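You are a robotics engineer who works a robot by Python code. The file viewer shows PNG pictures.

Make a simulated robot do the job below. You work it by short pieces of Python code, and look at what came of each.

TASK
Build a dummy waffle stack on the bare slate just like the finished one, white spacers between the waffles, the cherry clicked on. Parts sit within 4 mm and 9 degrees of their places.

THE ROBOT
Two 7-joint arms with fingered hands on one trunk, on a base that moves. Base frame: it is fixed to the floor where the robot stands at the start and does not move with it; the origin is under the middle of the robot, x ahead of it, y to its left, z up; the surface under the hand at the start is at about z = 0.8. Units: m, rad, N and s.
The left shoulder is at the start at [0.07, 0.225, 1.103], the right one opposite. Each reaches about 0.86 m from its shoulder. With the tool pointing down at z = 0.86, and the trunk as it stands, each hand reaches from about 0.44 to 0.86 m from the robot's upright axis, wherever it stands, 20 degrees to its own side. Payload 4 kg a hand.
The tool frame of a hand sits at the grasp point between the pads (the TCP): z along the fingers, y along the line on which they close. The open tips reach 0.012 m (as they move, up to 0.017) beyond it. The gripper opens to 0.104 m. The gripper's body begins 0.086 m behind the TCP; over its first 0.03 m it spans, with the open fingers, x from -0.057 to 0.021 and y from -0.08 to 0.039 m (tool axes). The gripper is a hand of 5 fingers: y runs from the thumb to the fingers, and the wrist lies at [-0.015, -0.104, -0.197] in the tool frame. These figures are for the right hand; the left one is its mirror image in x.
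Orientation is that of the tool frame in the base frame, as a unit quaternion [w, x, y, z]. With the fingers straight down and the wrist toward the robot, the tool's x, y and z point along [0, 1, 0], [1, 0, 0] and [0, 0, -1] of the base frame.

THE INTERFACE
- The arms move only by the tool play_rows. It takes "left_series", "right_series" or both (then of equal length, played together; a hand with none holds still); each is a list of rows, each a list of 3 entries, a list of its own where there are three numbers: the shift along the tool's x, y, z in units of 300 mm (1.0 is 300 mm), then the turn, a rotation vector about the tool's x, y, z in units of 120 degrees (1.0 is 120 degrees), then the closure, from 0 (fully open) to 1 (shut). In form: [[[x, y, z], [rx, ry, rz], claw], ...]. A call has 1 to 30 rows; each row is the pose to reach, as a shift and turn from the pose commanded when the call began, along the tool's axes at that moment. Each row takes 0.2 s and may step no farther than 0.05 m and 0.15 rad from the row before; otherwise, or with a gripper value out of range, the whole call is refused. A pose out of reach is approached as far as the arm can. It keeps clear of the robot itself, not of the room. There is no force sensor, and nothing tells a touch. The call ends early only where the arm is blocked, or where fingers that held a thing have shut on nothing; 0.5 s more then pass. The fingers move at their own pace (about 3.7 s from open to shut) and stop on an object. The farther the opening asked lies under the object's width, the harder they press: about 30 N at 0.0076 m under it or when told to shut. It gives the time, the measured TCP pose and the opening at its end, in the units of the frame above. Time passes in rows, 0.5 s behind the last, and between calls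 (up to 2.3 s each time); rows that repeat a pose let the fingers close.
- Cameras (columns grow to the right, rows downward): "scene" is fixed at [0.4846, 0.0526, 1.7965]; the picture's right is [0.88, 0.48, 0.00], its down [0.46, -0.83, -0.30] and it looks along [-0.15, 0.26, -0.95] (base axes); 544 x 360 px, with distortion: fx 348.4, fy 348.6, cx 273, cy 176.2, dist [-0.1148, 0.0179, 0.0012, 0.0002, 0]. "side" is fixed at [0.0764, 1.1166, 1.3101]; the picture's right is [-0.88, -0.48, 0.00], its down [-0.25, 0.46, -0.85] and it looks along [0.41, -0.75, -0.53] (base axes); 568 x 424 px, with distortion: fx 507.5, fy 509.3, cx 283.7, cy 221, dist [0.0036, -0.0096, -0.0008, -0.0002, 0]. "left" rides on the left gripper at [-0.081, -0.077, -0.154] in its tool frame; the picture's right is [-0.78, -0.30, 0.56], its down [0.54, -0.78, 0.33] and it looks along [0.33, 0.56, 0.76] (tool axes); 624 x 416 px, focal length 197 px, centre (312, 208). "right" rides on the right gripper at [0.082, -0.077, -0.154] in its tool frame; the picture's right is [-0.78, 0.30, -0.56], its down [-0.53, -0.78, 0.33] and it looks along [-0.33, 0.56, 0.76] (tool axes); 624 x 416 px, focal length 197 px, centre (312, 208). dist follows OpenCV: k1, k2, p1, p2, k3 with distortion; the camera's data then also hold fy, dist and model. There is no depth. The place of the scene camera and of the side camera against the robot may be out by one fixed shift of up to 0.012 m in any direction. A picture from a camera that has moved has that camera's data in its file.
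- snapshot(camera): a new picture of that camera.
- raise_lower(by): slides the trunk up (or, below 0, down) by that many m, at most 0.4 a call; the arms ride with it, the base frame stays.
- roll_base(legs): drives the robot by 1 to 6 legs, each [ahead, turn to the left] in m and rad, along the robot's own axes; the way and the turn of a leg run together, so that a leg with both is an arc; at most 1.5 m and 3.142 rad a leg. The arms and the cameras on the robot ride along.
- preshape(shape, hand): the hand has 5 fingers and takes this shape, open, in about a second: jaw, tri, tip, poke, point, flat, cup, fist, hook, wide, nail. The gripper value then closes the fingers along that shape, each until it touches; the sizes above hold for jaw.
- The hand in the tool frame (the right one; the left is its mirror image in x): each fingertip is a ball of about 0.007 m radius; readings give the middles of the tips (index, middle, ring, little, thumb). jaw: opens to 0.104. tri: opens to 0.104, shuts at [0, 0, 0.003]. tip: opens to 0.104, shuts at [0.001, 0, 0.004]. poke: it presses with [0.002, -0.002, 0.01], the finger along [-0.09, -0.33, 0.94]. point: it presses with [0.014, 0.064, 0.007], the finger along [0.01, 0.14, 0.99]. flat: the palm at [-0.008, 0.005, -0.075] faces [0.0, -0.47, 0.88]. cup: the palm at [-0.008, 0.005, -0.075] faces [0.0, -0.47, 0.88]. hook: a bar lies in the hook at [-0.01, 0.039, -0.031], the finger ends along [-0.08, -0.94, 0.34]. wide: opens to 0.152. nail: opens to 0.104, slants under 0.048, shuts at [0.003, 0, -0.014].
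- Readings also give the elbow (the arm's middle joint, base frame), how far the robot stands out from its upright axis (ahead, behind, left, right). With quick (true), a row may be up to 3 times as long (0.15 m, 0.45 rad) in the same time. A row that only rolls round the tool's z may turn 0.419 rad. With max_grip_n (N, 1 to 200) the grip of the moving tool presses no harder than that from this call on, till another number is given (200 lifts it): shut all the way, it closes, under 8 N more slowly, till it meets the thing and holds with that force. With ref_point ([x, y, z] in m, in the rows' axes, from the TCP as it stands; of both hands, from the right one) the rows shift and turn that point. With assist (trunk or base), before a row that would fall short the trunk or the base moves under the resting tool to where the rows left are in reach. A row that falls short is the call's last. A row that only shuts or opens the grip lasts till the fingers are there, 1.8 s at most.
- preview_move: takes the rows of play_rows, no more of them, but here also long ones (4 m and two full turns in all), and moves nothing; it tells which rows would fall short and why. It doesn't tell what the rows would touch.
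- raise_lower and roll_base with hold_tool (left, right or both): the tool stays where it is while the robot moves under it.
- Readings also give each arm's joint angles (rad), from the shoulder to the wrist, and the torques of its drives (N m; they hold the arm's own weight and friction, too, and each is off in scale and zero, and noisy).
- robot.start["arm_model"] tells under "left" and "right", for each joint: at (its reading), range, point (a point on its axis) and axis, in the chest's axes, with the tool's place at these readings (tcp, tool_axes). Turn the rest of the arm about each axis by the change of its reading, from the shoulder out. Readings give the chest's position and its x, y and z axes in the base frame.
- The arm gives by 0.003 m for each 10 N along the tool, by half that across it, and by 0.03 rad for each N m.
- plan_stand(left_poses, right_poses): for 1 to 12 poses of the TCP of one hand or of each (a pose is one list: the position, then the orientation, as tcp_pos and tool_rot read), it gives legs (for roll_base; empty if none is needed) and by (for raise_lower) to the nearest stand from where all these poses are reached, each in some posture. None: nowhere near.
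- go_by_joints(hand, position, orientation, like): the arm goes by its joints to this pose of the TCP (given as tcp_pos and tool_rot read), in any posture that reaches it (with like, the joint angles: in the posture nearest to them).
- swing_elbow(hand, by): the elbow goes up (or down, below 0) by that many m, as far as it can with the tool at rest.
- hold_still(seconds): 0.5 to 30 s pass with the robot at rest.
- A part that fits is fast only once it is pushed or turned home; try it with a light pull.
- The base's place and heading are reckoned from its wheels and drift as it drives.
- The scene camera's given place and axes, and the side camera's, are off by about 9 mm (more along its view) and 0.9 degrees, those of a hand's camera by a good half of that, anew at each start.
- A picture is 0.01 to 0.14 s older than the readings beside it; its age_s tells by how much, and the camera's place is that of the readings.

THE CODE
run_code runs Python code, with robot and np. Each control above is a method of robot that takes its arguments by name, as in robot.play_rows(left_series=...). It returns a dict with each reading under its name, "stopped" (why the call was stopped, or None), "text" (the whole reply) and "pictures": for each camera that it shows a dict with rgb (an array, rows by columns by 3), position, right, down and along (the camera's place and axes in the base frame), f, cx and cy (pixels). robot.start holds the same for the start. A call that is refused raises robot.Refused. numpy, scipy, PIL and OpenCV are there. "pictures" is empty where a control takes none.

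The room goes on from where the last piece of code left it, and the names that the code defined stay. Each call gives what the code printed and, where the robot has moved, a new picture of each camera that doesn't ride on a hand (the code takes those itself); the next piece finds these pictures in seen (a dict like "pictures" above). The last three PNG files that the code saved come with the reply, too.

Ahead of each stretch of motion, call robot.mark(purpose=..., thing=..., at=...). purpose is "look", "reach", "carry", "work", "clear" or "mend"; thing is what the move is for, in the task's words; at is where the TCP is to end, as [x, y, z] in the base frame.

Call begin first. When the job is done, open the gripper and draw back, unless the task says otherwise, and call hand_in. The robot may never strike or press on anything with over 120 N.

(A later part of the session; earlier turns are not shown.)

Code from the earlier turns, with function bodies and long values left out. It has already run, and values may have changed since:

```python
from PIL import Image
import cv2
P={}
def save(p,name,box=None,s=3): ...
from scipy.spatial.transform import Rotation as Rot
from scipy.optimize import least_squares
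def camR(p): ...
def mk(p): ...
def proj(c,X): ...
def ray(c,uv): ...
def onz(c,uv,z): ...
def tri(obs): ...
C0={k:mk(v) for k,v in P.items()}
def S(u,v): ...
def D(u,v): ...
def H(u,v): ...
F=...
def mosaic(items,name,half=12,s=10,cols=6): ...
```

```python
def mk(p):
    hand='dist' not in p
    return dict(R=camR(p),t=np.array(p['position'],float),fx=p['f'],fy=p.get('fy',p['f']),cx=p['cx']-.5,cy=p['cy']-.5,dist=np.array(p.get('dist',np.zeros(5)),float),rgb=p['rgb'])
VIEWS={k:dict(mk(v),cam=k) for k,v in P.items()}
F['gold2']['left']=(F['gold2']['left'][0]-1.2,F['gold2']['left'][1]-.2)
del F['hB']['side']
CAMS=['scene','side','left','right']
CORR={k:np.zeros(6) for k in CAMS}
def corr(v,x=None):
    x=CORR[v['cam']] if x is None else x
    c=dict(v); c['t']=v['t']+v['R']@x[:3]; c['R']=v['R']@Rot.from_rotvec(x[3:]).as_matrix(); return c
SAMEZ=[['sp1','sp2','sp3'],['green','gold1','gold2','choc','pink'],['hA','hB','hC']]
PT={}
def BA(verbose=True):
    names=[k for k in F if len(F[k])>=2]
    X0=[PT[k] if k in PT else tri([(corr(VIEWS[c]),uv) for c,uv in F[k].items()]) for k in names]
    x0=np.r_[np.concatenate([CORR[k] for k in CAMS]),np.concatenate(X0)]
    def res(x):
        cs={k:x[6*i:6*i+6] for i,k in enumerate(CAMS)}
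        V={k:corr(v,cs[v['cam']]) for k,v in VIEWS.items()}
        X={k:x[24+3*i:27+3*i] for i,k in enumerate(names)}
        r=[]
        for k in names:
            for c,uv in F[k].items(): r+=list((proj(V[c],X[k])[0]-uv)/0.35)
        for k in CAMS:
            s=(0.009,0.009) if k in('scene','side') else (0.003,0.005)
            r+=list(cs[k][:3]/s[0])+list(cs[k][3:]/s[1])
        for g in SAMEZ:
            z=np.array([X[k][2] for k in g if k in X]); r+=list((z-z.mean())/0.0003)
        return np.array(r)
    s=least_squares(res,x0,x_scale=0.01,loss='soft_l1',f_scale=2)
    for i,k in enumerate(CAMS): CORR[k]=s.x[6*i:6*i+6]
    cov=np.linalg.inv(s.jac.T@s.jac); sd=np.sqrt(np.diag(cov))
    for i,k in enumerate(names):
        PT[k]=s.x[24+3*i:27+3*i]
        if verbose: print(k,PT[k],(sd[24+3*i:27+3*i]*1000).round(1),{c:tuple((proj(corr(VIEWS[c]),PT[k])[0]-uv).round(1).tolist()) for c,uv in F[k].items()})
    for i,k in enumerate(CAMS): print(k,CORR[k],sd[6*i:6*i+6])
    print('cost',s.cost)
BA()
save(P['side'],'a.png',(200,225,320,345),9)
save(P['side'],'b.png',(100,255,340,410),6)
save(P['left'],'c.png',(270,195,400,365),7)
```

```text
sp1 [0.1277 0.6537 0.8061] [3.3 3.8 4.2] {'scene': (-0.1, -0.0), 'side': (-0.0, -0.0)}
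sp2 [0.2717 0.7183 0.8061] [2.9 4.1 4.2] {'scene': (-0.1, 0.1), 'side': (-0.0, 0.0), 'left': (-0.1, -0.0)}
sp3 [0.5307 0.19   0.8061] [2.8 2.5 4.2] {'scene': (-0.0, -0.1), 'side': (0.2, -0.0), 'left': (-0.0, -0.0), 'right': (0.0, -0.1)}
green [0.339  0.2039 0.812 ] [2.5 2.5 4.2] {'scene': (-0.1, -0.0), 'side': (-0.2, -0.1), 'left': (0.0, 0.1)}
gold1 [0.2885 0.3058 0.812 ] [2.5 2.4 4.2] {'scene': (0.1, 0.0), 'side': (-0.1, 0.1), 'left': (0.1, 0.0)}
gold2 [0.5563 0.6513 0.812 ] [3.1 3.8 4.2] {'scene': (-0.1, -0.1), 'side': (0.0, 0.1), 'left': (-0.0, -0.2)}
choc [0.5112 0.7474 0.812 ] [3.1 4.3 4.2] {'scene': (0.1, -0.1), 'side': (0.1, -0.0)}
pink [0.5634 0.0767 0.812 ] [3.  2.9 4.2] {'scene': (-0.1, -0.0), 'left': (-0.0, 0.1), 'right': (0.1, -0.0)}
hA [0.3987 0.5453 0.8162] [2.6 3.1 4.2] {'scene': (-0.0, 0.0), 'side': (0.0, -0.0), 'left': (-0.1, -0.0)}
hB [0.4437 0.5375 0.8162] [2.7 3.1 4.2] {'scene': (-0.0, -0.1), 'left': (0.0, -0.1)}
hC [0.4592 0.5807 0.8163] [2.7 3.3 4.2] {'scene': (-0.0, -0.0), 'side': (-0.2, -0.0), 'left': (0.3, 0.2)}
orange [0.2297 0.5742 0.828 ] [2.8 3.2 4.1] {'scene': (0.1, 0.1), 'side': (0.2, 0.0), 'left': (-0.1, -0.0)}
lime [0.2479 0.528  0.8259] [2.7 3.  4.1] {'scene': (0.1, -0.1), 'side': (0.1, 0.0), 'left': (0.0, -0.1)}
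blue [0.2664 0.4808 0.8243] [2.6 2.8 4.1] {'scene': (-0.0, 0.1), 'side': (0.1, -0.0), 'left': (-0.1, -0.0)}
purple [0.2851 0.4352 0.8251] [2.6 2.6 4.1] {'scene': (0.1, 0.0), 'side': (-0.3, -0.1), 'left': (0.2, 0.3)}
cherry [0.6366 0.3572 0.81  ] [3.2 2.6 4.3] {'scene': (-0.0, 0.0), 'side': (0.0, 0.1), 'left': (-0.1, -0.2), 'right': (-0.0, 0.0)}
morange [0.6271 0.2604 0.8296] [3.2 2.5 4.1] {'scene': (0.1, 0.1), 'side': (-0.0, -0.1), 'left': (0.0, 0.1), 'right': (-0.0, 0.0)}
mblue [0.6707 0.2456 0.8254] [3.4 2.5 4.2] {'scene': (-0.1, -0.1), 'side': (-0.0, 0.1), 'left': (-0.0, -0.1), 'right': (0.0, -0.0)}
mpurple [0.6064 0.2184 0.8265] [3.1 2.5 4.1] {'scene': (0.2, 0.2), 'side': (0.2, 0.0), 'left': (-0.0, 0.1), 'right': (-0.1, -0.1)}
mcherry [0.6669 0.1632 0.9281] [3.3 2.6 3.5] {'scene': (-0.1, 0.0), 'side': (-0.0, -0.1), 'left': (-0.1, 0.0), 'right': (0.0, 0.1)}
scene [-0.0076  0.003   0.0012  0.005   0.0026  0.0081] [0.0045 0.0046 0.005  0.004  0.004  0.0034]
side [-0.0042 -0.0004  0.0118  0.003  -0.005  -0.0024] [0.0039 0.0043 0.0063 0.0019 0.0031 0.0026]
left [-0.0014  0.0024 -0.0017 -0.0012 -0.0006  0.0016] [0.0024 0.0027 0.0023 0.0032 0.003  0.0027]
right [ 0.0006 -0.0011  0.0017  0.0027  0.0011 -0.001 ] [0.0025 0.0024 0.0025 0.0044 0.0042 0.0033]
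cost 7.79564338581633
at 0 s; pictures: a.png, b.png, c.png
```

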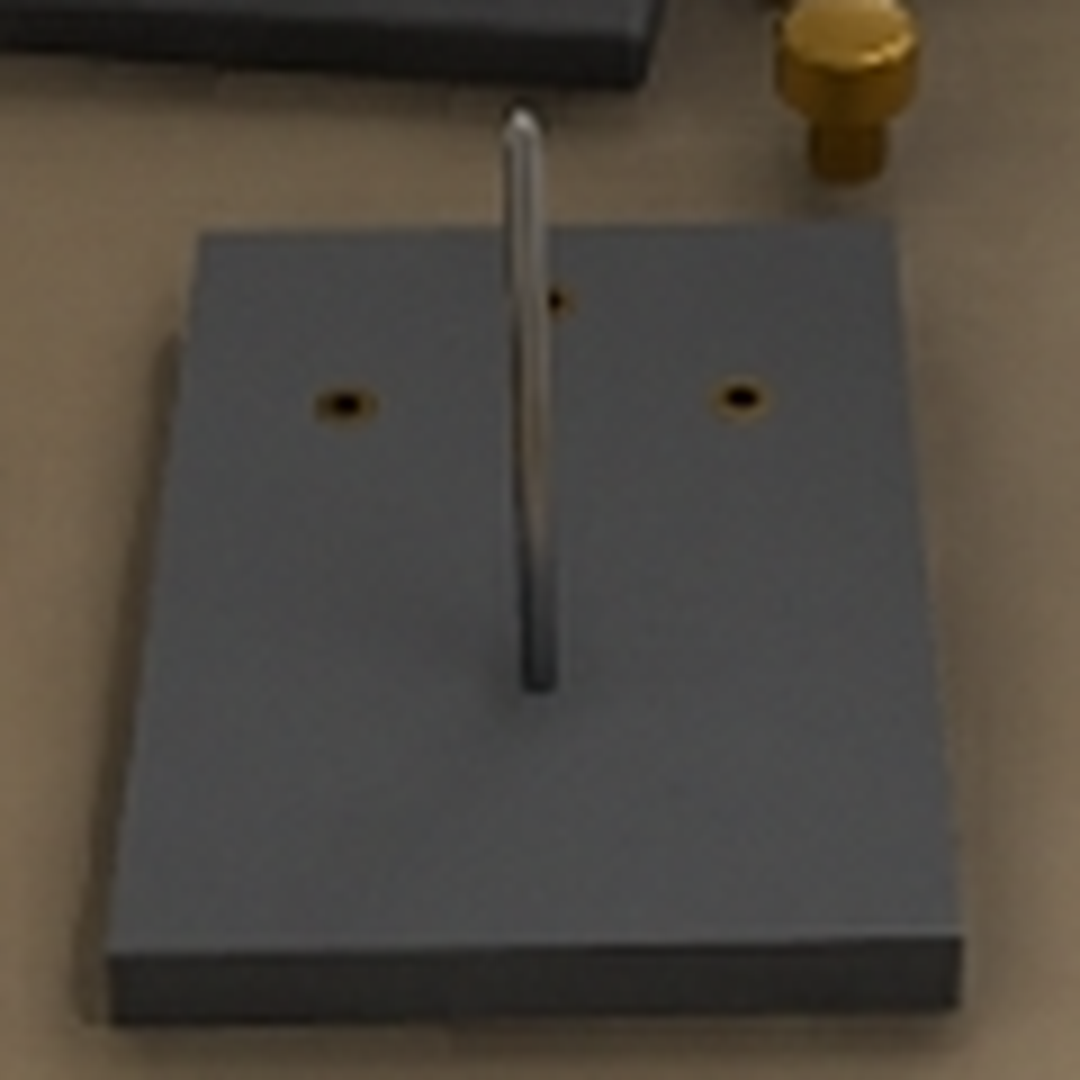

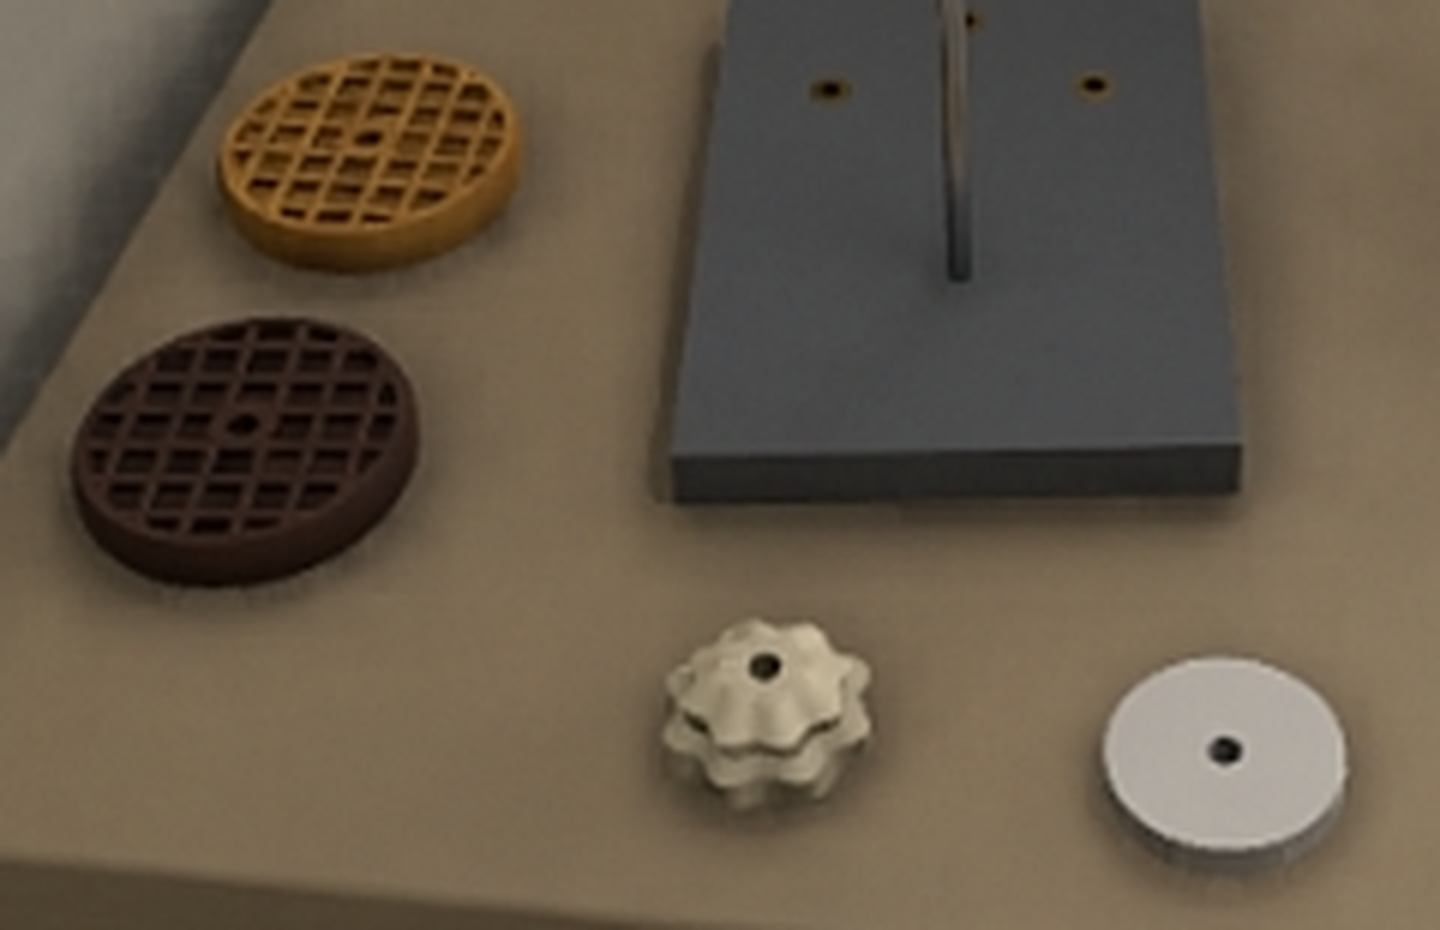

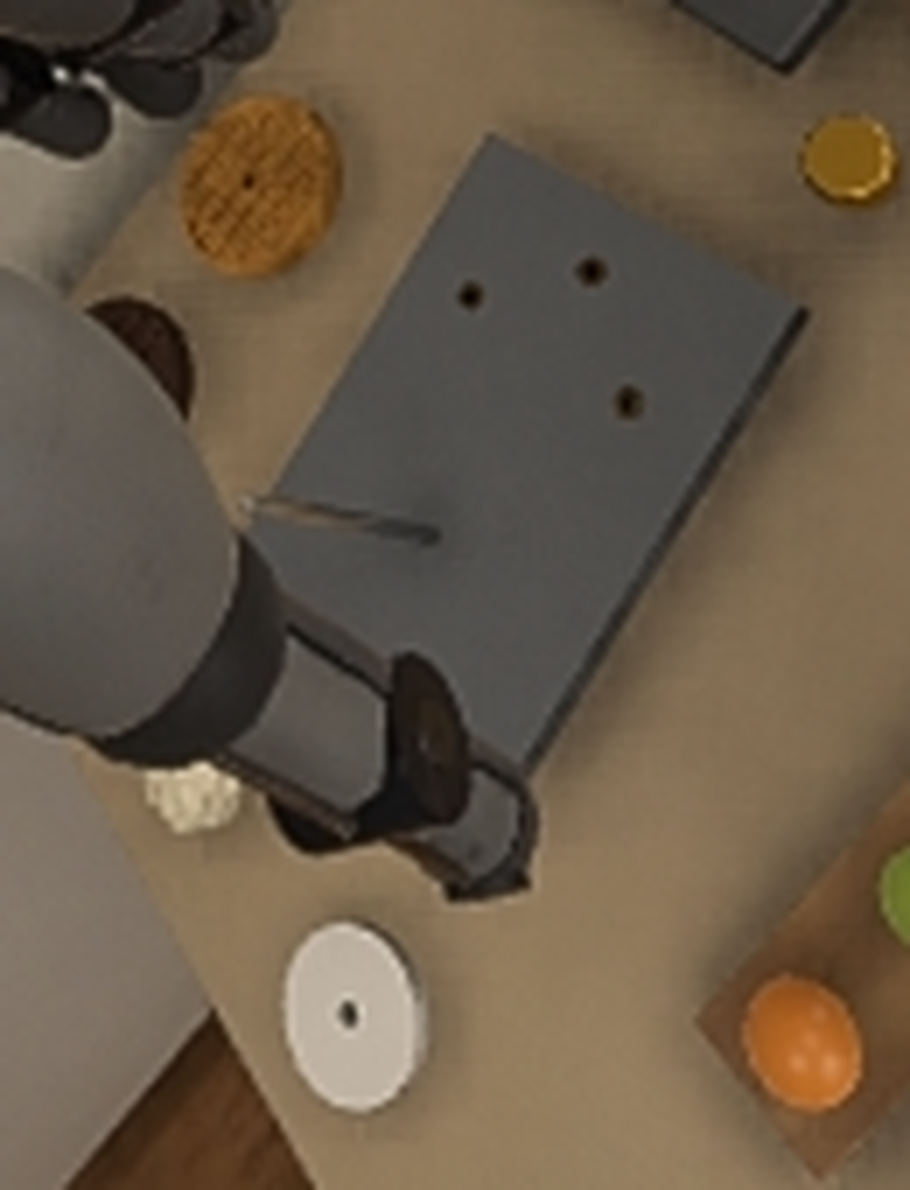

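```python
from PIL import ImageDraw
V=lambda k: corr(VIEWS[k])
def Z(box,s): return lambda u,v:(box[0]+u/s-.5,box[1]+v/s-.5)
a=Z((200,225),9); b=Z((100,255),6); c_=Z((270,195),7)
sd=V('side')
rb=onz(sd,a(538,686),0.816); print('rod base',rb,onz(V('left'),c_(432,537),0.816),onz(V('scene'),S(542,301),0.816))
def zof(c,uv,xy):
    d=ray(c,uv)[0]; s=np.dot(np.array(xy[:2])-c['t'][:2],d[:2])/np.dot(d[:2],d[:2]); return c['t']+s*d
print('rod top',zof(sd,a(523,103),rb))
cs=[onz(sd,a(*q),0.816) for q in [(200,235),(893,222),(963,935),(108,955)]]; print(np.array(cs),[np.linalg.norm(cs[i]-cs[i-1]) for i in range(4)])
print('slate bottom',zof(sd,a(958,1008),cs[2]),zof(sd,a(110,1025),cs[3]))
def circ(c,r,z,n=60): 
    t=np.linspace(0,2*np.pi,n); return np.c_[c[0]+r*np.cos(t),c[1]+r*np.sin(t),np.full(n,z)]
def overlay(c,curves,name,box=None,s=4,pts=[],gamma=1):
    box=box or (0,0,c['rgb'].shape[1],c['rgb'].shape[0]); box=[int(x) for x in box]
    im=Image.fromarray((255*(c['rgb']/255.)**gamma).astype(np.uint8)).crop(box); im=im.resize((im.width*s,im.height*s),Image.BICUBIC); d=ImageDraw.Draw(im)
    for X in curves:
        uv=(proj(c,X)-box[:2]+.5)*s; d.line([tuple(q) for q in uv],fill=(0,255,255))
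    for X in pts:
        x,y=(proj(c,X)[0]-box[:2]+.5)*s; d.line([x-5,y,x+5,y],fill=(0,255,0)); d.line([x,y-5,x,y+5],fill=(0,255,0))
    if name: im.save(name)
    return im
cream=tri([(sd,b(764,666)),(V('left'),c_(175,790))]); print('cream',cream)
cv=[]
for k in ['choc','gold2','gold1','green','pink']: cv+=[circ(PT[k],.04,.812),circ(PT[k],.04,.799),circ(PT[k],.0035,.812)]
for k in ['sp1','sp2','sp3']: cv+=[circ(PT[k],.026,.806),circ(PT[k],.026,.799),circ(PT[k],.0035,.806)]
cv+=[circ(rb,.0025,.816),circ(rb,.0025,.92),circ(cream,.021,.81),circ(cream,.021,.799)]
overlay(sd,cv,'a.png',(100,225,340,410),6)
m=PT['mcherry']; cv=[]
for i in range(4): cv+=[circ(m,.04,.816+i*.0205),circ(m,.04,.816+i*.0205+.013)]
overlay(sd,cv,'b.png',(210,85,310,195),10)
overlay(V('left'),cv,'c.png',(370,10,520,150),8)
def col(cam,uv,r=1):
    u,v=int(round(uv[0])),int(round(uv[1])); x=VIEWS[cam]['rgb'][v-r:v+r+1,u-r-1:u+r+2].reshape(-1,3).mean(0); return x.round(), (x/x[0]).round(3)
e=Z((210,85),10)
print('top',col('side',e(500,410)),'2nd',col('side',e(510,598)),'gold2',col('side',b(360,250)),'gold1',col('side',D(950,519)))
```

```text
rod base [0.3906 0.628  0.816 ] [0.3903 0.6281 0.816 ] [0.3907 0.6277 0.816 ]
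rod top [0.3901 0.6277 0.9288]
[[0.5112 0.5497 0.816 ]
 [0.4004 0.4839 0.816 ]
 [0.3046 0.6458 0.816 ]
 [0.4156 0.7118 0.816 ]] [np.float64(0.1882104770989553), np.float64(0.1289555436898235), np.float64(0.18814662398047804), np.float64(0.12915913390135947)]
slate bottom [0.3049 0.646  0.8009] [0.4162 0.7123 0.8017]
cream [0.3563 0.7561 0.8202]
top (array([106.,  69.,  25.]), array([1.   , 0.651, 0.232])) 2nd (array([89., 59., 22.]), array([1.   , 0.666, 0.248])) gold2 (array([74., 48., 16.]), array([1.   , 0.647, 0.218])) gold1 (array([78., 50., 17.]), array([1.   , 0.632, 0.213]))
at 0 s; pictures: a.png, b.png, c.png
```

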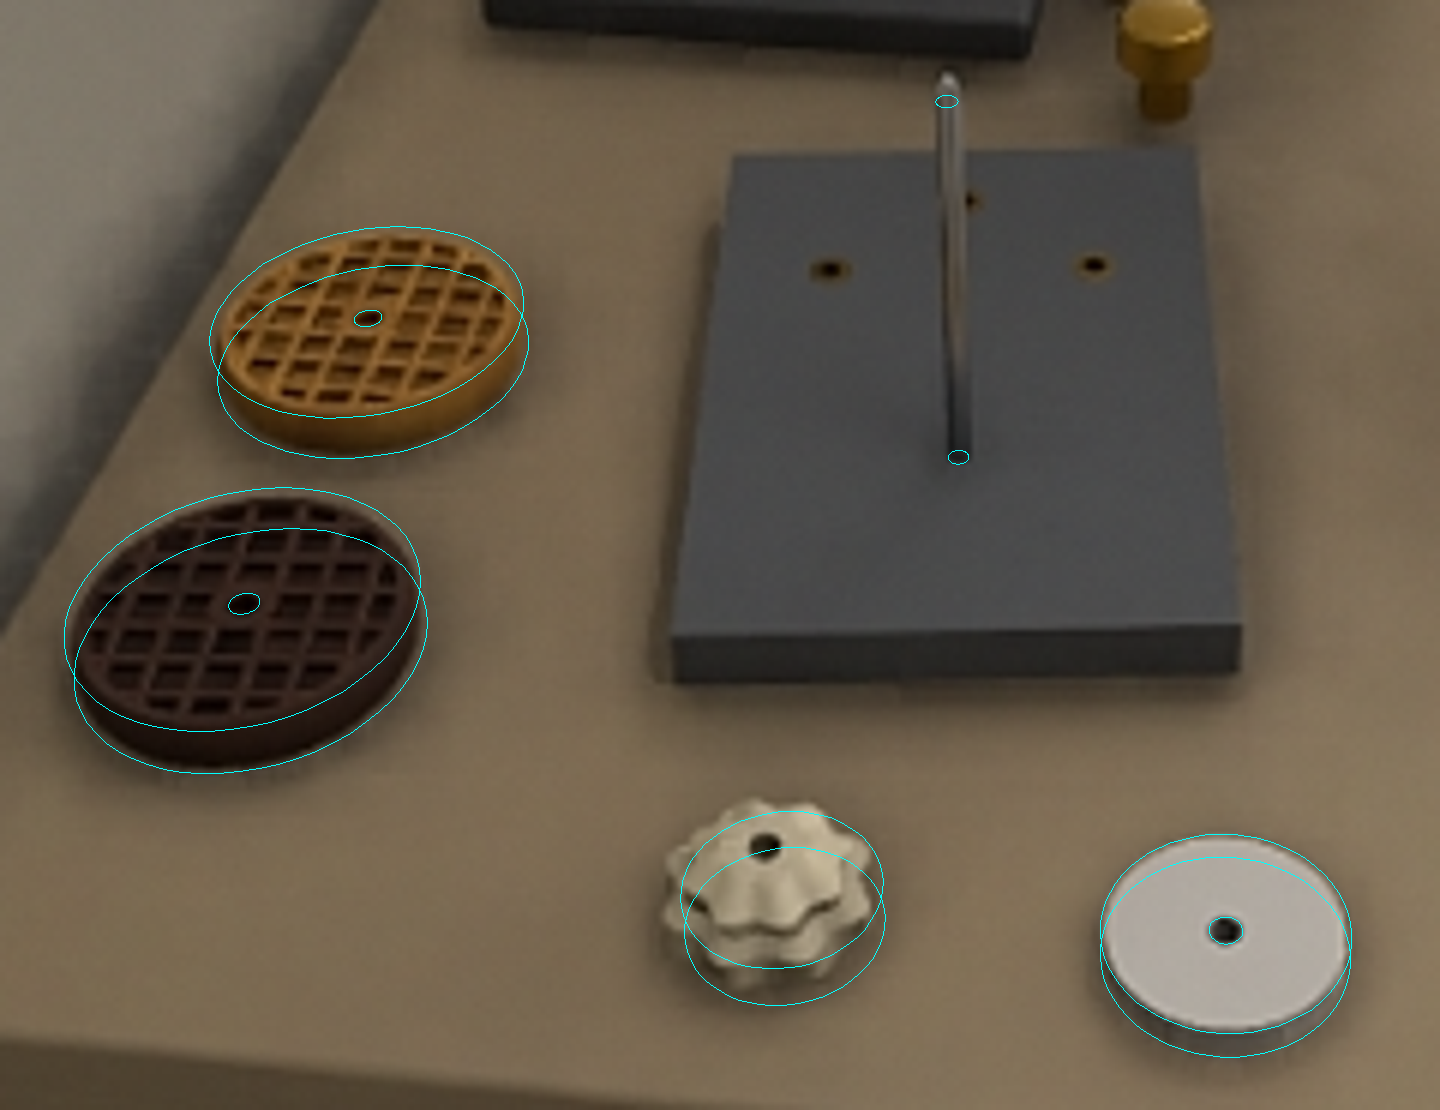

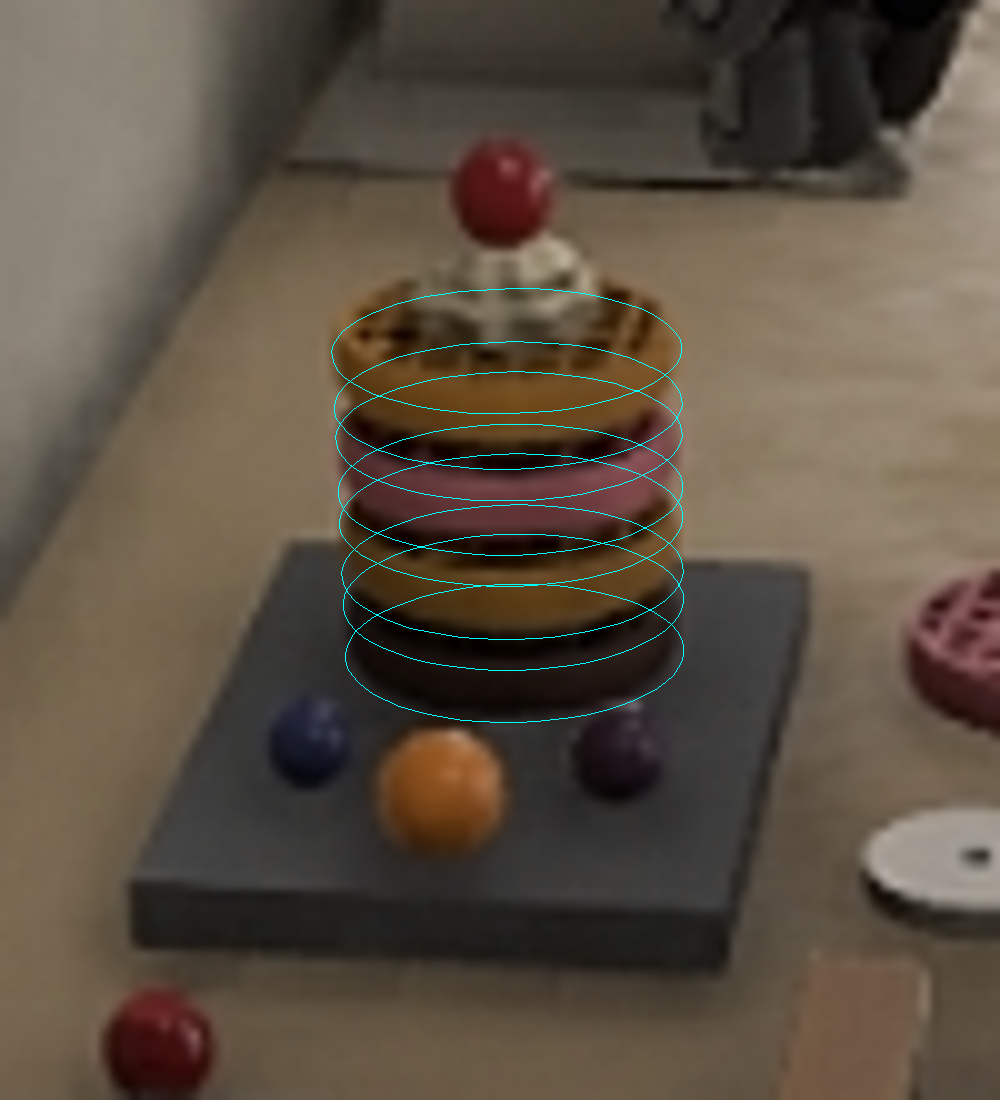

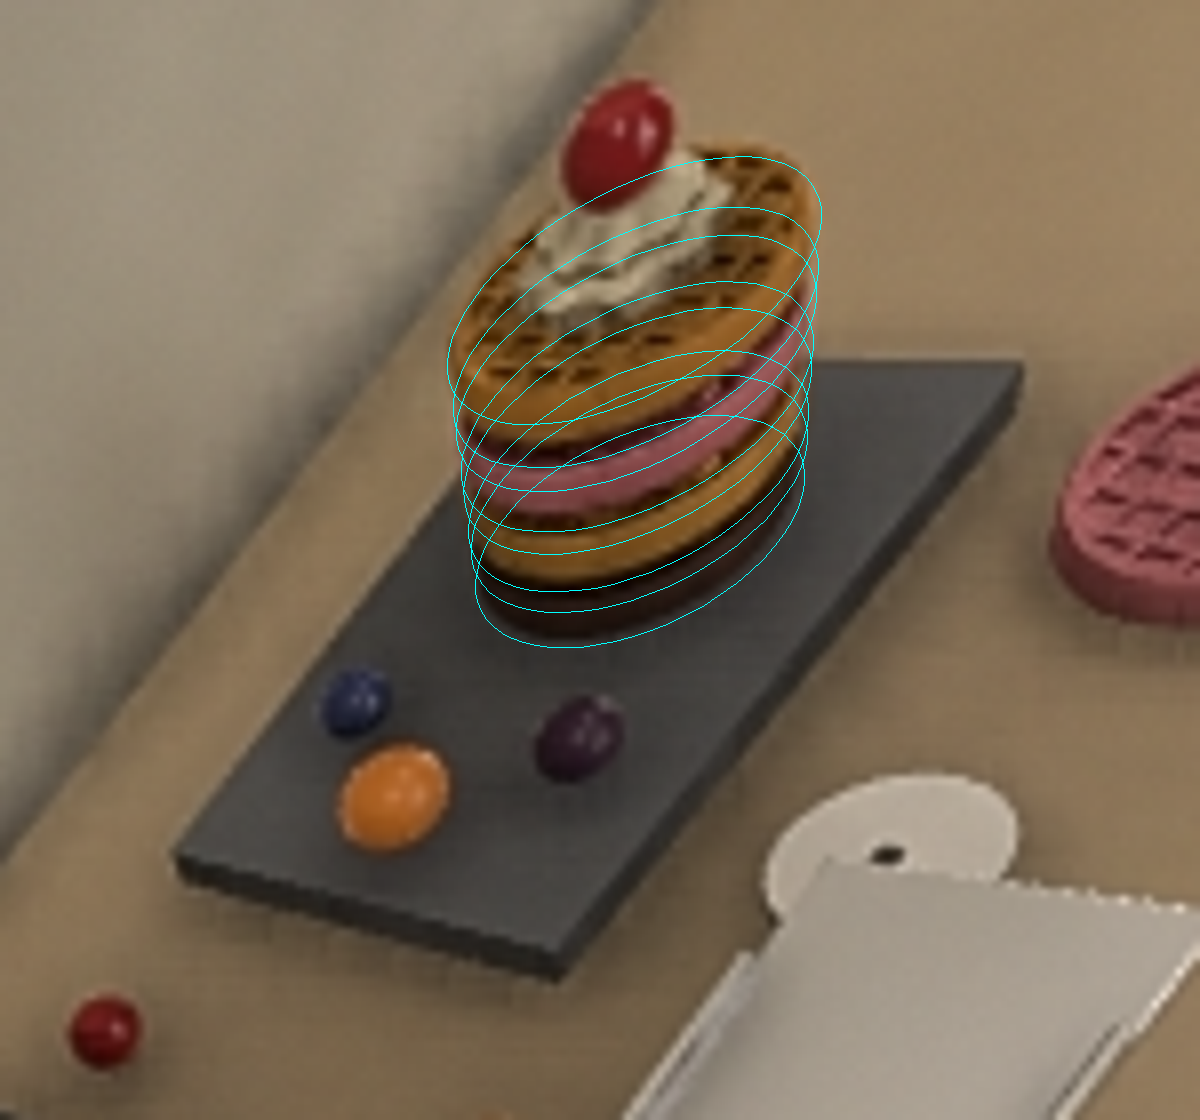

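```python
def rect(c,ctr,z,half=0.05,n=300,gamma=0.7):
    xs=np.linspace(-half,half,n); gx,gy=np.meshgrid(xs,-xs)
    X=np.c_[ctr[0]+gx.ravel(),ctr[1]+gy.ravel(),np.full(n*n,z)]
    uv=proj(c,X).reshape(n,n,2).astype(np.float32)
    im=cv2.remap(c['rgb'],uv[...,0],uv[...,1],cv2.INTER_CUBIC)
    return (255*(im/255.)**gamma).astype(np.uint8)
def gridang(im,half,r=0.032,rin=0):
    g=im.astype(float).sum(2); n=len(g); xs=np.linspace(-half,half,n); gx,gy=np.meshgrid(xs,-xs); m=(np.hypot(gx,gy)<r)&(np.hypot(gx,gy)>=rin)
    g=g[m]-g[m].mean(); x=gx[m][::3];y=gy[m][::3];g=g[::3]; best=[]
    for per in np.arange(0.009,0.0145,0.0005):
        for a in range(90):
            s=0
            for aa in (a,a+90):
                t=np.radians(aa); s+=abs((g*np.exp(2j*np.pi*(x*np.cos(t)+y*np.sin(t))/per)).sum())
            best.append((s,a,round(per,4)))
    return max(best)[1:]
rows=[]
for cam in ['scene','side','left','right']:
    r=[]
    for k,z in [('mcherry',0.895),('choc',.813),('gold2',.813),('pink',.813),('gold1',.813)]:
        im=rect(V(cam),PT[k],z); r.append(im)
        if im.min()>0: print(cam,k,gridang(im,0.05,rin=0.022 if k=='mcherry' else 0))
    rows.append(np.hstack(r))
Image.fromarray(np.vstack(rows)).save('a.png')
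print('table',onz(V('scene'),[S(229,103),S(798,160),S(797,1300),S(85,1100)],0.8))
print('model slate',onz(V('scene'),[S(533,814),S(714,828),S(708,1104),S(516,1088)],0.816))
Image.fromarray(rect(V('scene'),(0.42,0.42),0.81,half=0.45,n=1080,gamma=0.9)).save('b.png')
save(P['side'],'c.png',(260,0,420,130),8)
```

```text
scene mcherry (81, np.float64(0.013))
scene choc (27, np.float64(0.011))
scene pink (12, np.float64(0.011))
side pink (11, np.float64(0.011))
left choc (28, np.float64(0.0145))
right mcherry (47, np.float64(0.013))
table [[ 0.0718  0.6844  0.8   ]
 [ 0.5251  0.8714  0.8   ]
 [ 0.8628  0.0481  0.8   ]
 [ 0.378  -0.0623  0.8   ]]
model slate [[0.559  0.2558 0.816 ]
 [0.6774 0.3075 0.816 ]
 [0.7503 0.1347 0.816 ]
 [0.63   0.0839 0.816 ]]
at 0 s; pictures: a.png, b.png, c.png
```

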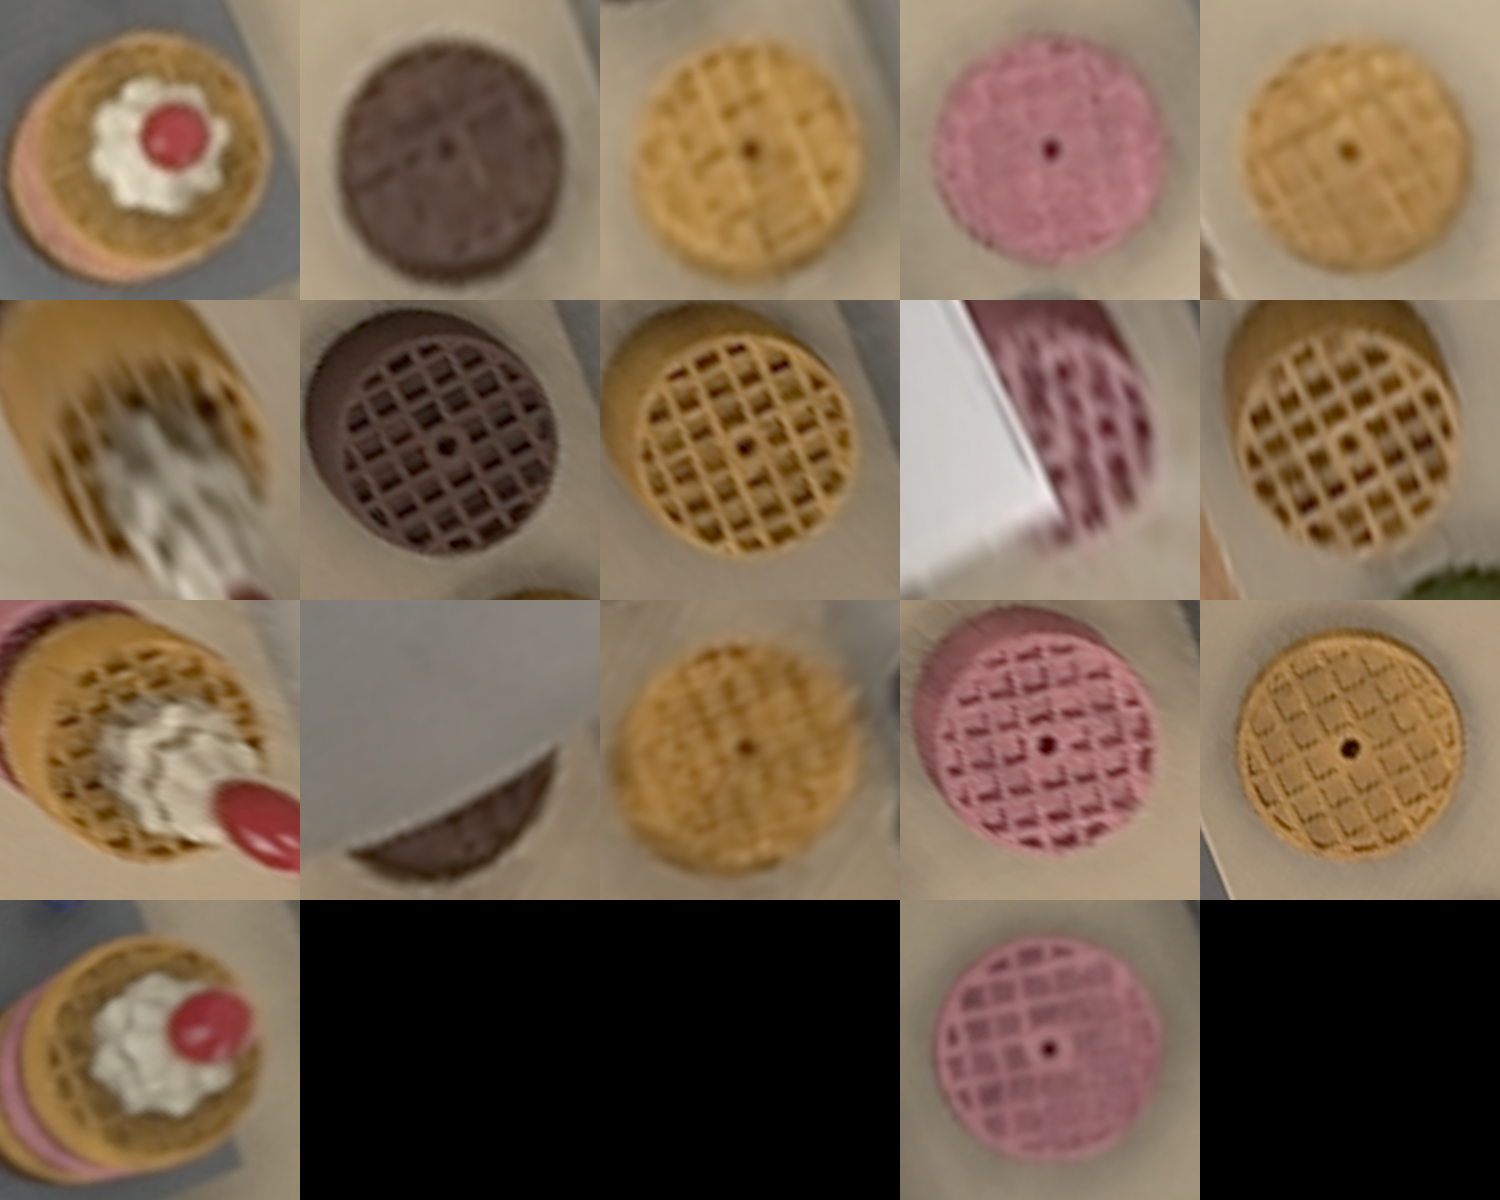

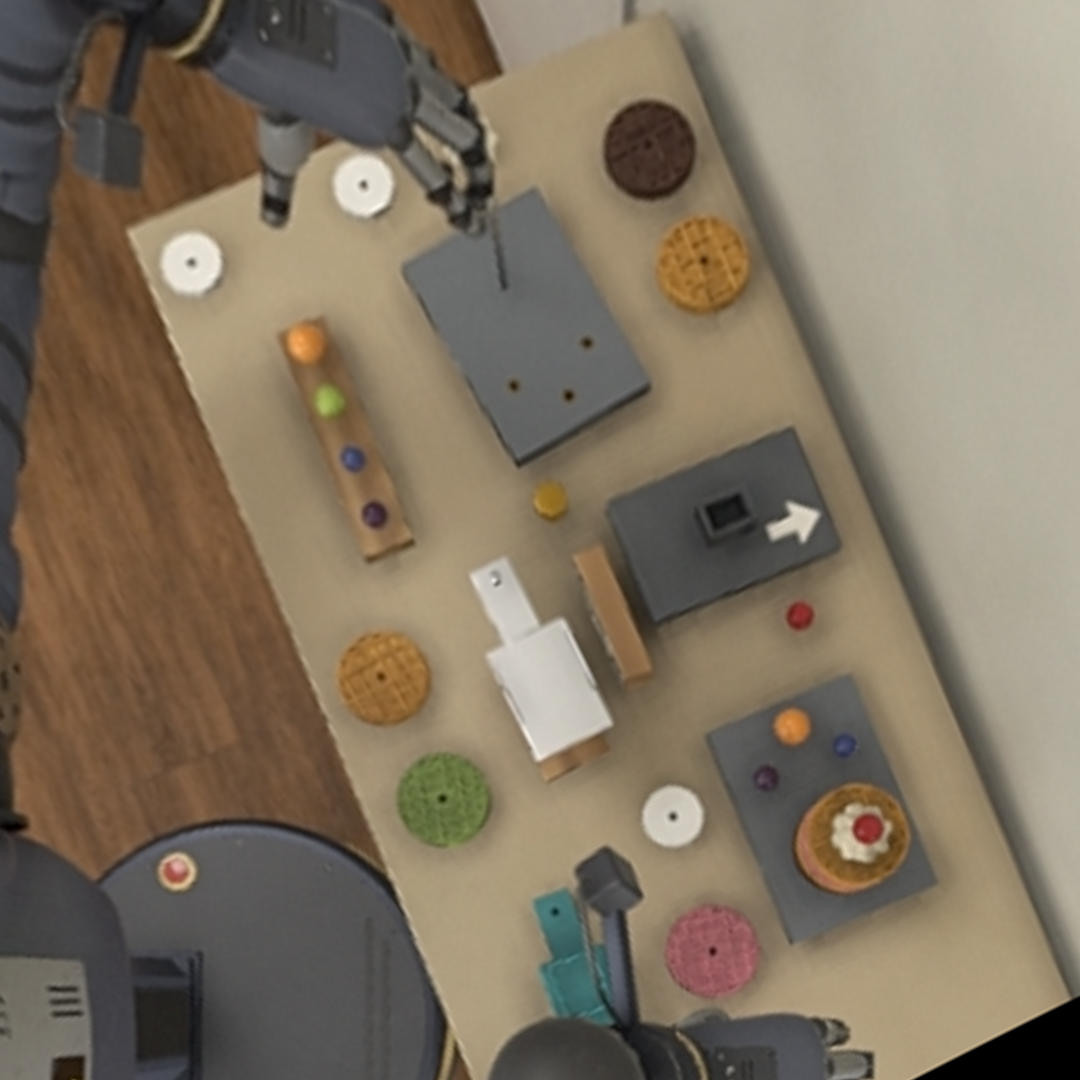

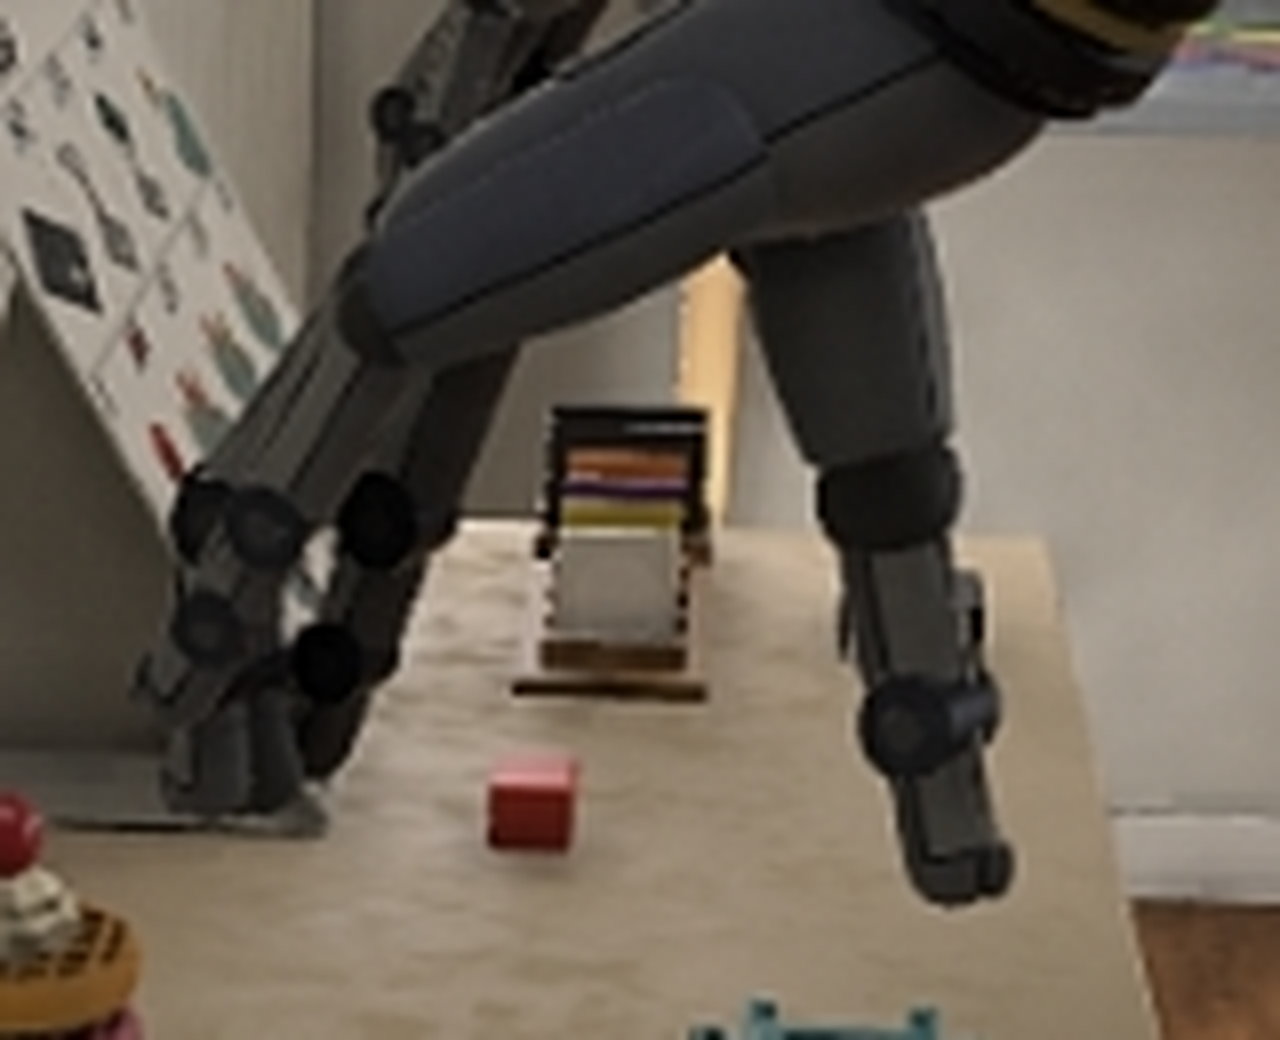

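```python
AM=robot.start['arm_model']
def fk(q,h='left',pts=False):
    m=AM[h]; R=np.eye(3); t=np.zeros(3); J=[]
    for i in range(7):
        a=np.array(m['axis'][i]); a/=np.linalg.norm(a); p=np.array(m['point'][i]); J.append(R@p+t)
        Ri=Rot.from_rotvec(a*(q[i]-m['at'][i])).as_matrix()
        t=t+R@(p-Ri@p); R=R@Ri
    out=R@np.array(m['tcp'])+t, R@np.array(m['tool_axes']).T
    return out+(np.array(J),) if pts else out
def Rdown(yaw,tilt=0,pitch=0):
    a=np.radians(yaw); y=np.array([np.cos(a),np.sin(a),0]); z=np.array([0,0,-1.]); R=np.c_[np.cross(y,z),y,z]
    return R@Rot.from_rotvec([0,np.radians(tilt),0]).as_matrix()@Rot.from_rotvec([np.radians(pitch),0,0]).as_matrix()
def ik(p,R,q0=None,chest=(0,0,1.1027),h='left'):
    rg=np.array(AM[h]['range']); q0=np.array(AM[h]['at'] if q0 is None else q0); mid=rg.mean(1); hw=(rg[:,1]-rg[:,0])/2
    def r(q):
        t,M=fk(q,h); return np.r_[(t+chest-p)*1000,Rot.from_matrix(M@R.T).as_rotvec()*300,((q-mid)/hw)**4*0.5]
    s=least_squares(r,np.clip(q0,rg[:,0]+1e-3,rg[:,1]-1e-3),bounds=(rg[:,0],rg[:,1]),max_nfev=150)
    return s.x,np.linalg.norm(s.fun[:6]),np.min(hw-abs(s.x-mid))
ROD=np.array([0.3905,0.628,0.929]); PT['cream0']=np.array([0.358,0.758,0.822])
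for dz in (0,0.12):
  print('trunk',dz)
  for k,p,yaws in [('purple',PT['purple'],[0,25,50]),('orange',PT['orange'],[25,50]),('hC',PT['hC'],[25]),('choc',PT['choc'],[75]),('rodtop',ROD+[0,0,.04],[0,30,75]),('sp1',PT['sp1'],[30,60]),('sp3',PT['sp3'],[-30,0,30]),('pink',PT['pink'],[-45,-20,0]),('gold1',PT['gold1'],[-60,-30,0,30]),('cherry',PT['cherry'],[15])]:
    for y in yaws:
        q,e,mg=ik(p+[0,0,.005],Rdown(y),chest=(0,0,1.1027+dz)); print(k,y,q.round(2),round(e,1),round(mg,2),(fk(q,pts=True)[2][3]+[0,0,1.1027+dz]).round(2))
```

```text
trunk 0
purple 0 [-0.62  0.52  0.97  2.43  1.07 -1.49 -0.1 ] 0.0 0.09 [-0.08  0.4   0.87]
purple 25 [-0.73  0.61  0.87  2.51  0.76 -1.46  0.48] 9.1 0.0 [-0.09  0.43  0.9 ]
purple 50 [ 0.8  -0.4   1.33  2.51 -0.52 -1.68 -0.87] 24.0 0.0 [0.3  0.11 0.89]
orange 25 [-0.62  0.48  1.25  2.18  1.   -1.52 -0.09] 0.0 0.33 [-0.09  0.39  0.87]
orange 50 [-0.62  0.48  1.15  2.3   0.67 -1.58  0.41] 0.0 0.22 [-0.09  0.39  0.87]
hC 25 [-0.27  1.13  0.42  1.74  0.9  -1.17  0.45] 0.0 0.77 [0.05 0.53 0.97]
choc 75 [ 0.86  1.17 -0.71  0.93  0.7  -1.21  1.06] 0.0 0.8 [0.19 0.52 1.02]
rodtop 0 [-0.45  1.23  1.05  1.6   1.41 -1.51 -0.27] 0.0 0.5 [0.04 0.54 1.01]
rodtop 30 [-0.47  1.21  1.03  1.79  1.08 -1.54  0.34] 0.0 0.47 [0.03 0.54 1.01]
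rodtop 75 [-0.53  1.4   0.89  1.84  0.85 -1.79  1.25] 0.0 0.21 [0.06 0.55 1.06]
sp1 30 [-0.63  0.41  1.5   1.91  1.08 -1.52 -0.42] 0.0 0.49 [-0.1   0.37  0.86]
sp1 60 [-0.58  0.35  1.42  2.08  0.68 -1.53  0.13] 0.0 0.43 [-0.09  0.36  0.85]
sp3 -30 [ 1.    0.98 -1.16  1.96  0.99 -1.02  0.46] 0.0 0.56 [0.24 0.49 1.  ]
sp3 0 [ 1.2   0.92 -1.43  2.04  0.7  -1.27  1.22] 0.0 0.47 [0.27 0.47 1.03]
sp3 30 [ 1.33  0.76 -1.59  1.99  0.7  -1.61  1.79] 0.0 0.39 [0.32 0.44 1.04]
pink -45 [ 0.91  0.57 -0.94  1.74  0.97 -1.22  0.13] 0.0 0.77 [0.3  0.39 0.94]
pink -20 [ 1.2   0.63 -1.37  1.83  0.78 -1.19  0.9 ] 0.0 0.68 [0.33 0.4  1.01]
pink 0 [-1.15  2.57  0.84  1.99  0.91 -0.84  1.73] 58.8 0.0 [0.34 0.39 1.21]
gold1 -60 [-0.6   0.83  0.62  2.4   1.49 -1.42 -0.69] 0.0 0.11 [-0.04  0.48  0.92]
gold1 -30 [-0.96  0.95  0.74  2.51  1.21 -1.03 -0.11] 15.1 0.0 [-0.07  0.5   0.99]
gold1 0 [-1.15  1.16  0.74  2.51  0.78 -0.93  0.73] 55.1 0.0 [-0.03  0.53  1.04]
gold1 30 [ 0.09 -0.4   0.54  2.51 -0.35 -1.79 -0.32] 75.1 0.0 [0.12 0.11 0.8 ]
cherry 15 [ 1.14  0.97 -1.23  1.55  0.83 -1.12  0.92] 0.0 0.89 [0.26 0.49 1.02]
trunk 0.12
purple 0 [-0.55  0.22  0.78  2.23  0.83 -1.31 -0.44] 0.0 0.28 [-0.08  0.31  0.94]
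purple 25 [-0.56  0.15  0.68  2.33  0.44 -1.27  0.06] 0.0 0.18 [-0.09  0.29  0.94]
purple 50 [-0.54  0.18  0.51  2.38  0.04 -1.4   0.62] 0.0 0.14 [-0.08  0.29  0.94]
orange 25 [-0.47  0.24  1.1   2.01  0.8  -1.33 -0.37] 0.0 0.5 [-0.07  0.32  0.94]
orange 50 [-0.45  0.18  1.01  2.12  0.43 -1.32  0.14] 0.0 0.39 [-0.06  0.3   0.93]
hC 25 [-0.12  0.79  0.34  1.57  0.65 -1.06  0.23] 0.0 0.94 [0.06 0.46 0.99]
choc 75 [ 0.7   0.66  0.43  0.64 -0.22 -1.01  0.66] 0.0 0.6 [0.25 0.43 1.04]
rodtop 0 [-0.39  1.02  0.84  1.61  1.29 -1.33 -0.38] 0.0 0.68 [0.02 0.51 1.07]
rodtop 30 [-0.4   0.98  0.81  1.8   0.89 -1.35  0.28] 0.0 0.65 [0.02 0.51 1.06]
rodtop 75 [-0.5   1.26  0.59  1.85  0.69 -1.58  1.36] 0.0 0.43 [0.04 0.54 1.13]
sp1 30 [-0.47  0.26  1.38  1.73  0.93 -1.33 -0.67] 0.0 0.66 [-0.07  0.33  0.94]
sp1 60 [-0.39  0.15  1.33  1.89  0.51 -1.27 -0.11] 0.0 0.55 [-0.05  0.29  0.92]
sp3 -30 [ 0.63  0.84 -1.    1.77  0.77 -0.88  0.33] 0.0 0.74 [0.22 0.46 1.04]
sp3 0 [ 0.62  0.76 -1.04  1.85  0.37 -1.18  1.03] 0.0 0.66 [0.22 0.44 1.03]
sp3 30 [ 1.    0.69 -1.52  1.81  0.42 -1.48  1.78] 0.0 0.53 [0.29 0.42 1.08]
pink -45 [ 0.81  0.56 -1.11  1.56  0.89 -0.91  0.09] 0.0 0.95 [0.29 0.38 1.03]
pink -20 [ 0.83  0.54 -1.21  1.66  0.52 -1.06  0.77] 0.0 0.86 [0.29 0.38 1.03]
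pink 0 [ 0.89  0.49 -1.32  1.66  0.37 -1.27  1.22] 0.0 0.74 [0.31 0.36 1.04]
gold1 -60 [-0.59  0.64  0.36  2.19  1.25 -1.3  -0.97] 0.0 0.32 [-0.06  0.43  1.  ]
gold1 -30 [-0.61  0.28  0.46  2.34  0.88 -1.3  -0.65] 0.0 0.18 [-0.1   0.33  0.96]
gold1 0 [-0.68  0.16  0.35  2.45  0.41 -1.17 -0.1 ] 0.0 0.07 [-0.12  0.28  0.96]
gold1 30 [-0.67  0.27  0.07  2.49 -0.15 -1.3   0.71] 0.0 0.03 [-0.11  0.32  0.96]
cherry 15 [ 0.71  0.78 -0.84  1.37  0.56 -1.01  0.8 ] 0.0 1.0 [0.24 0.45 1.05]
at 0 s; pictures: none, as the robot has not moved
```

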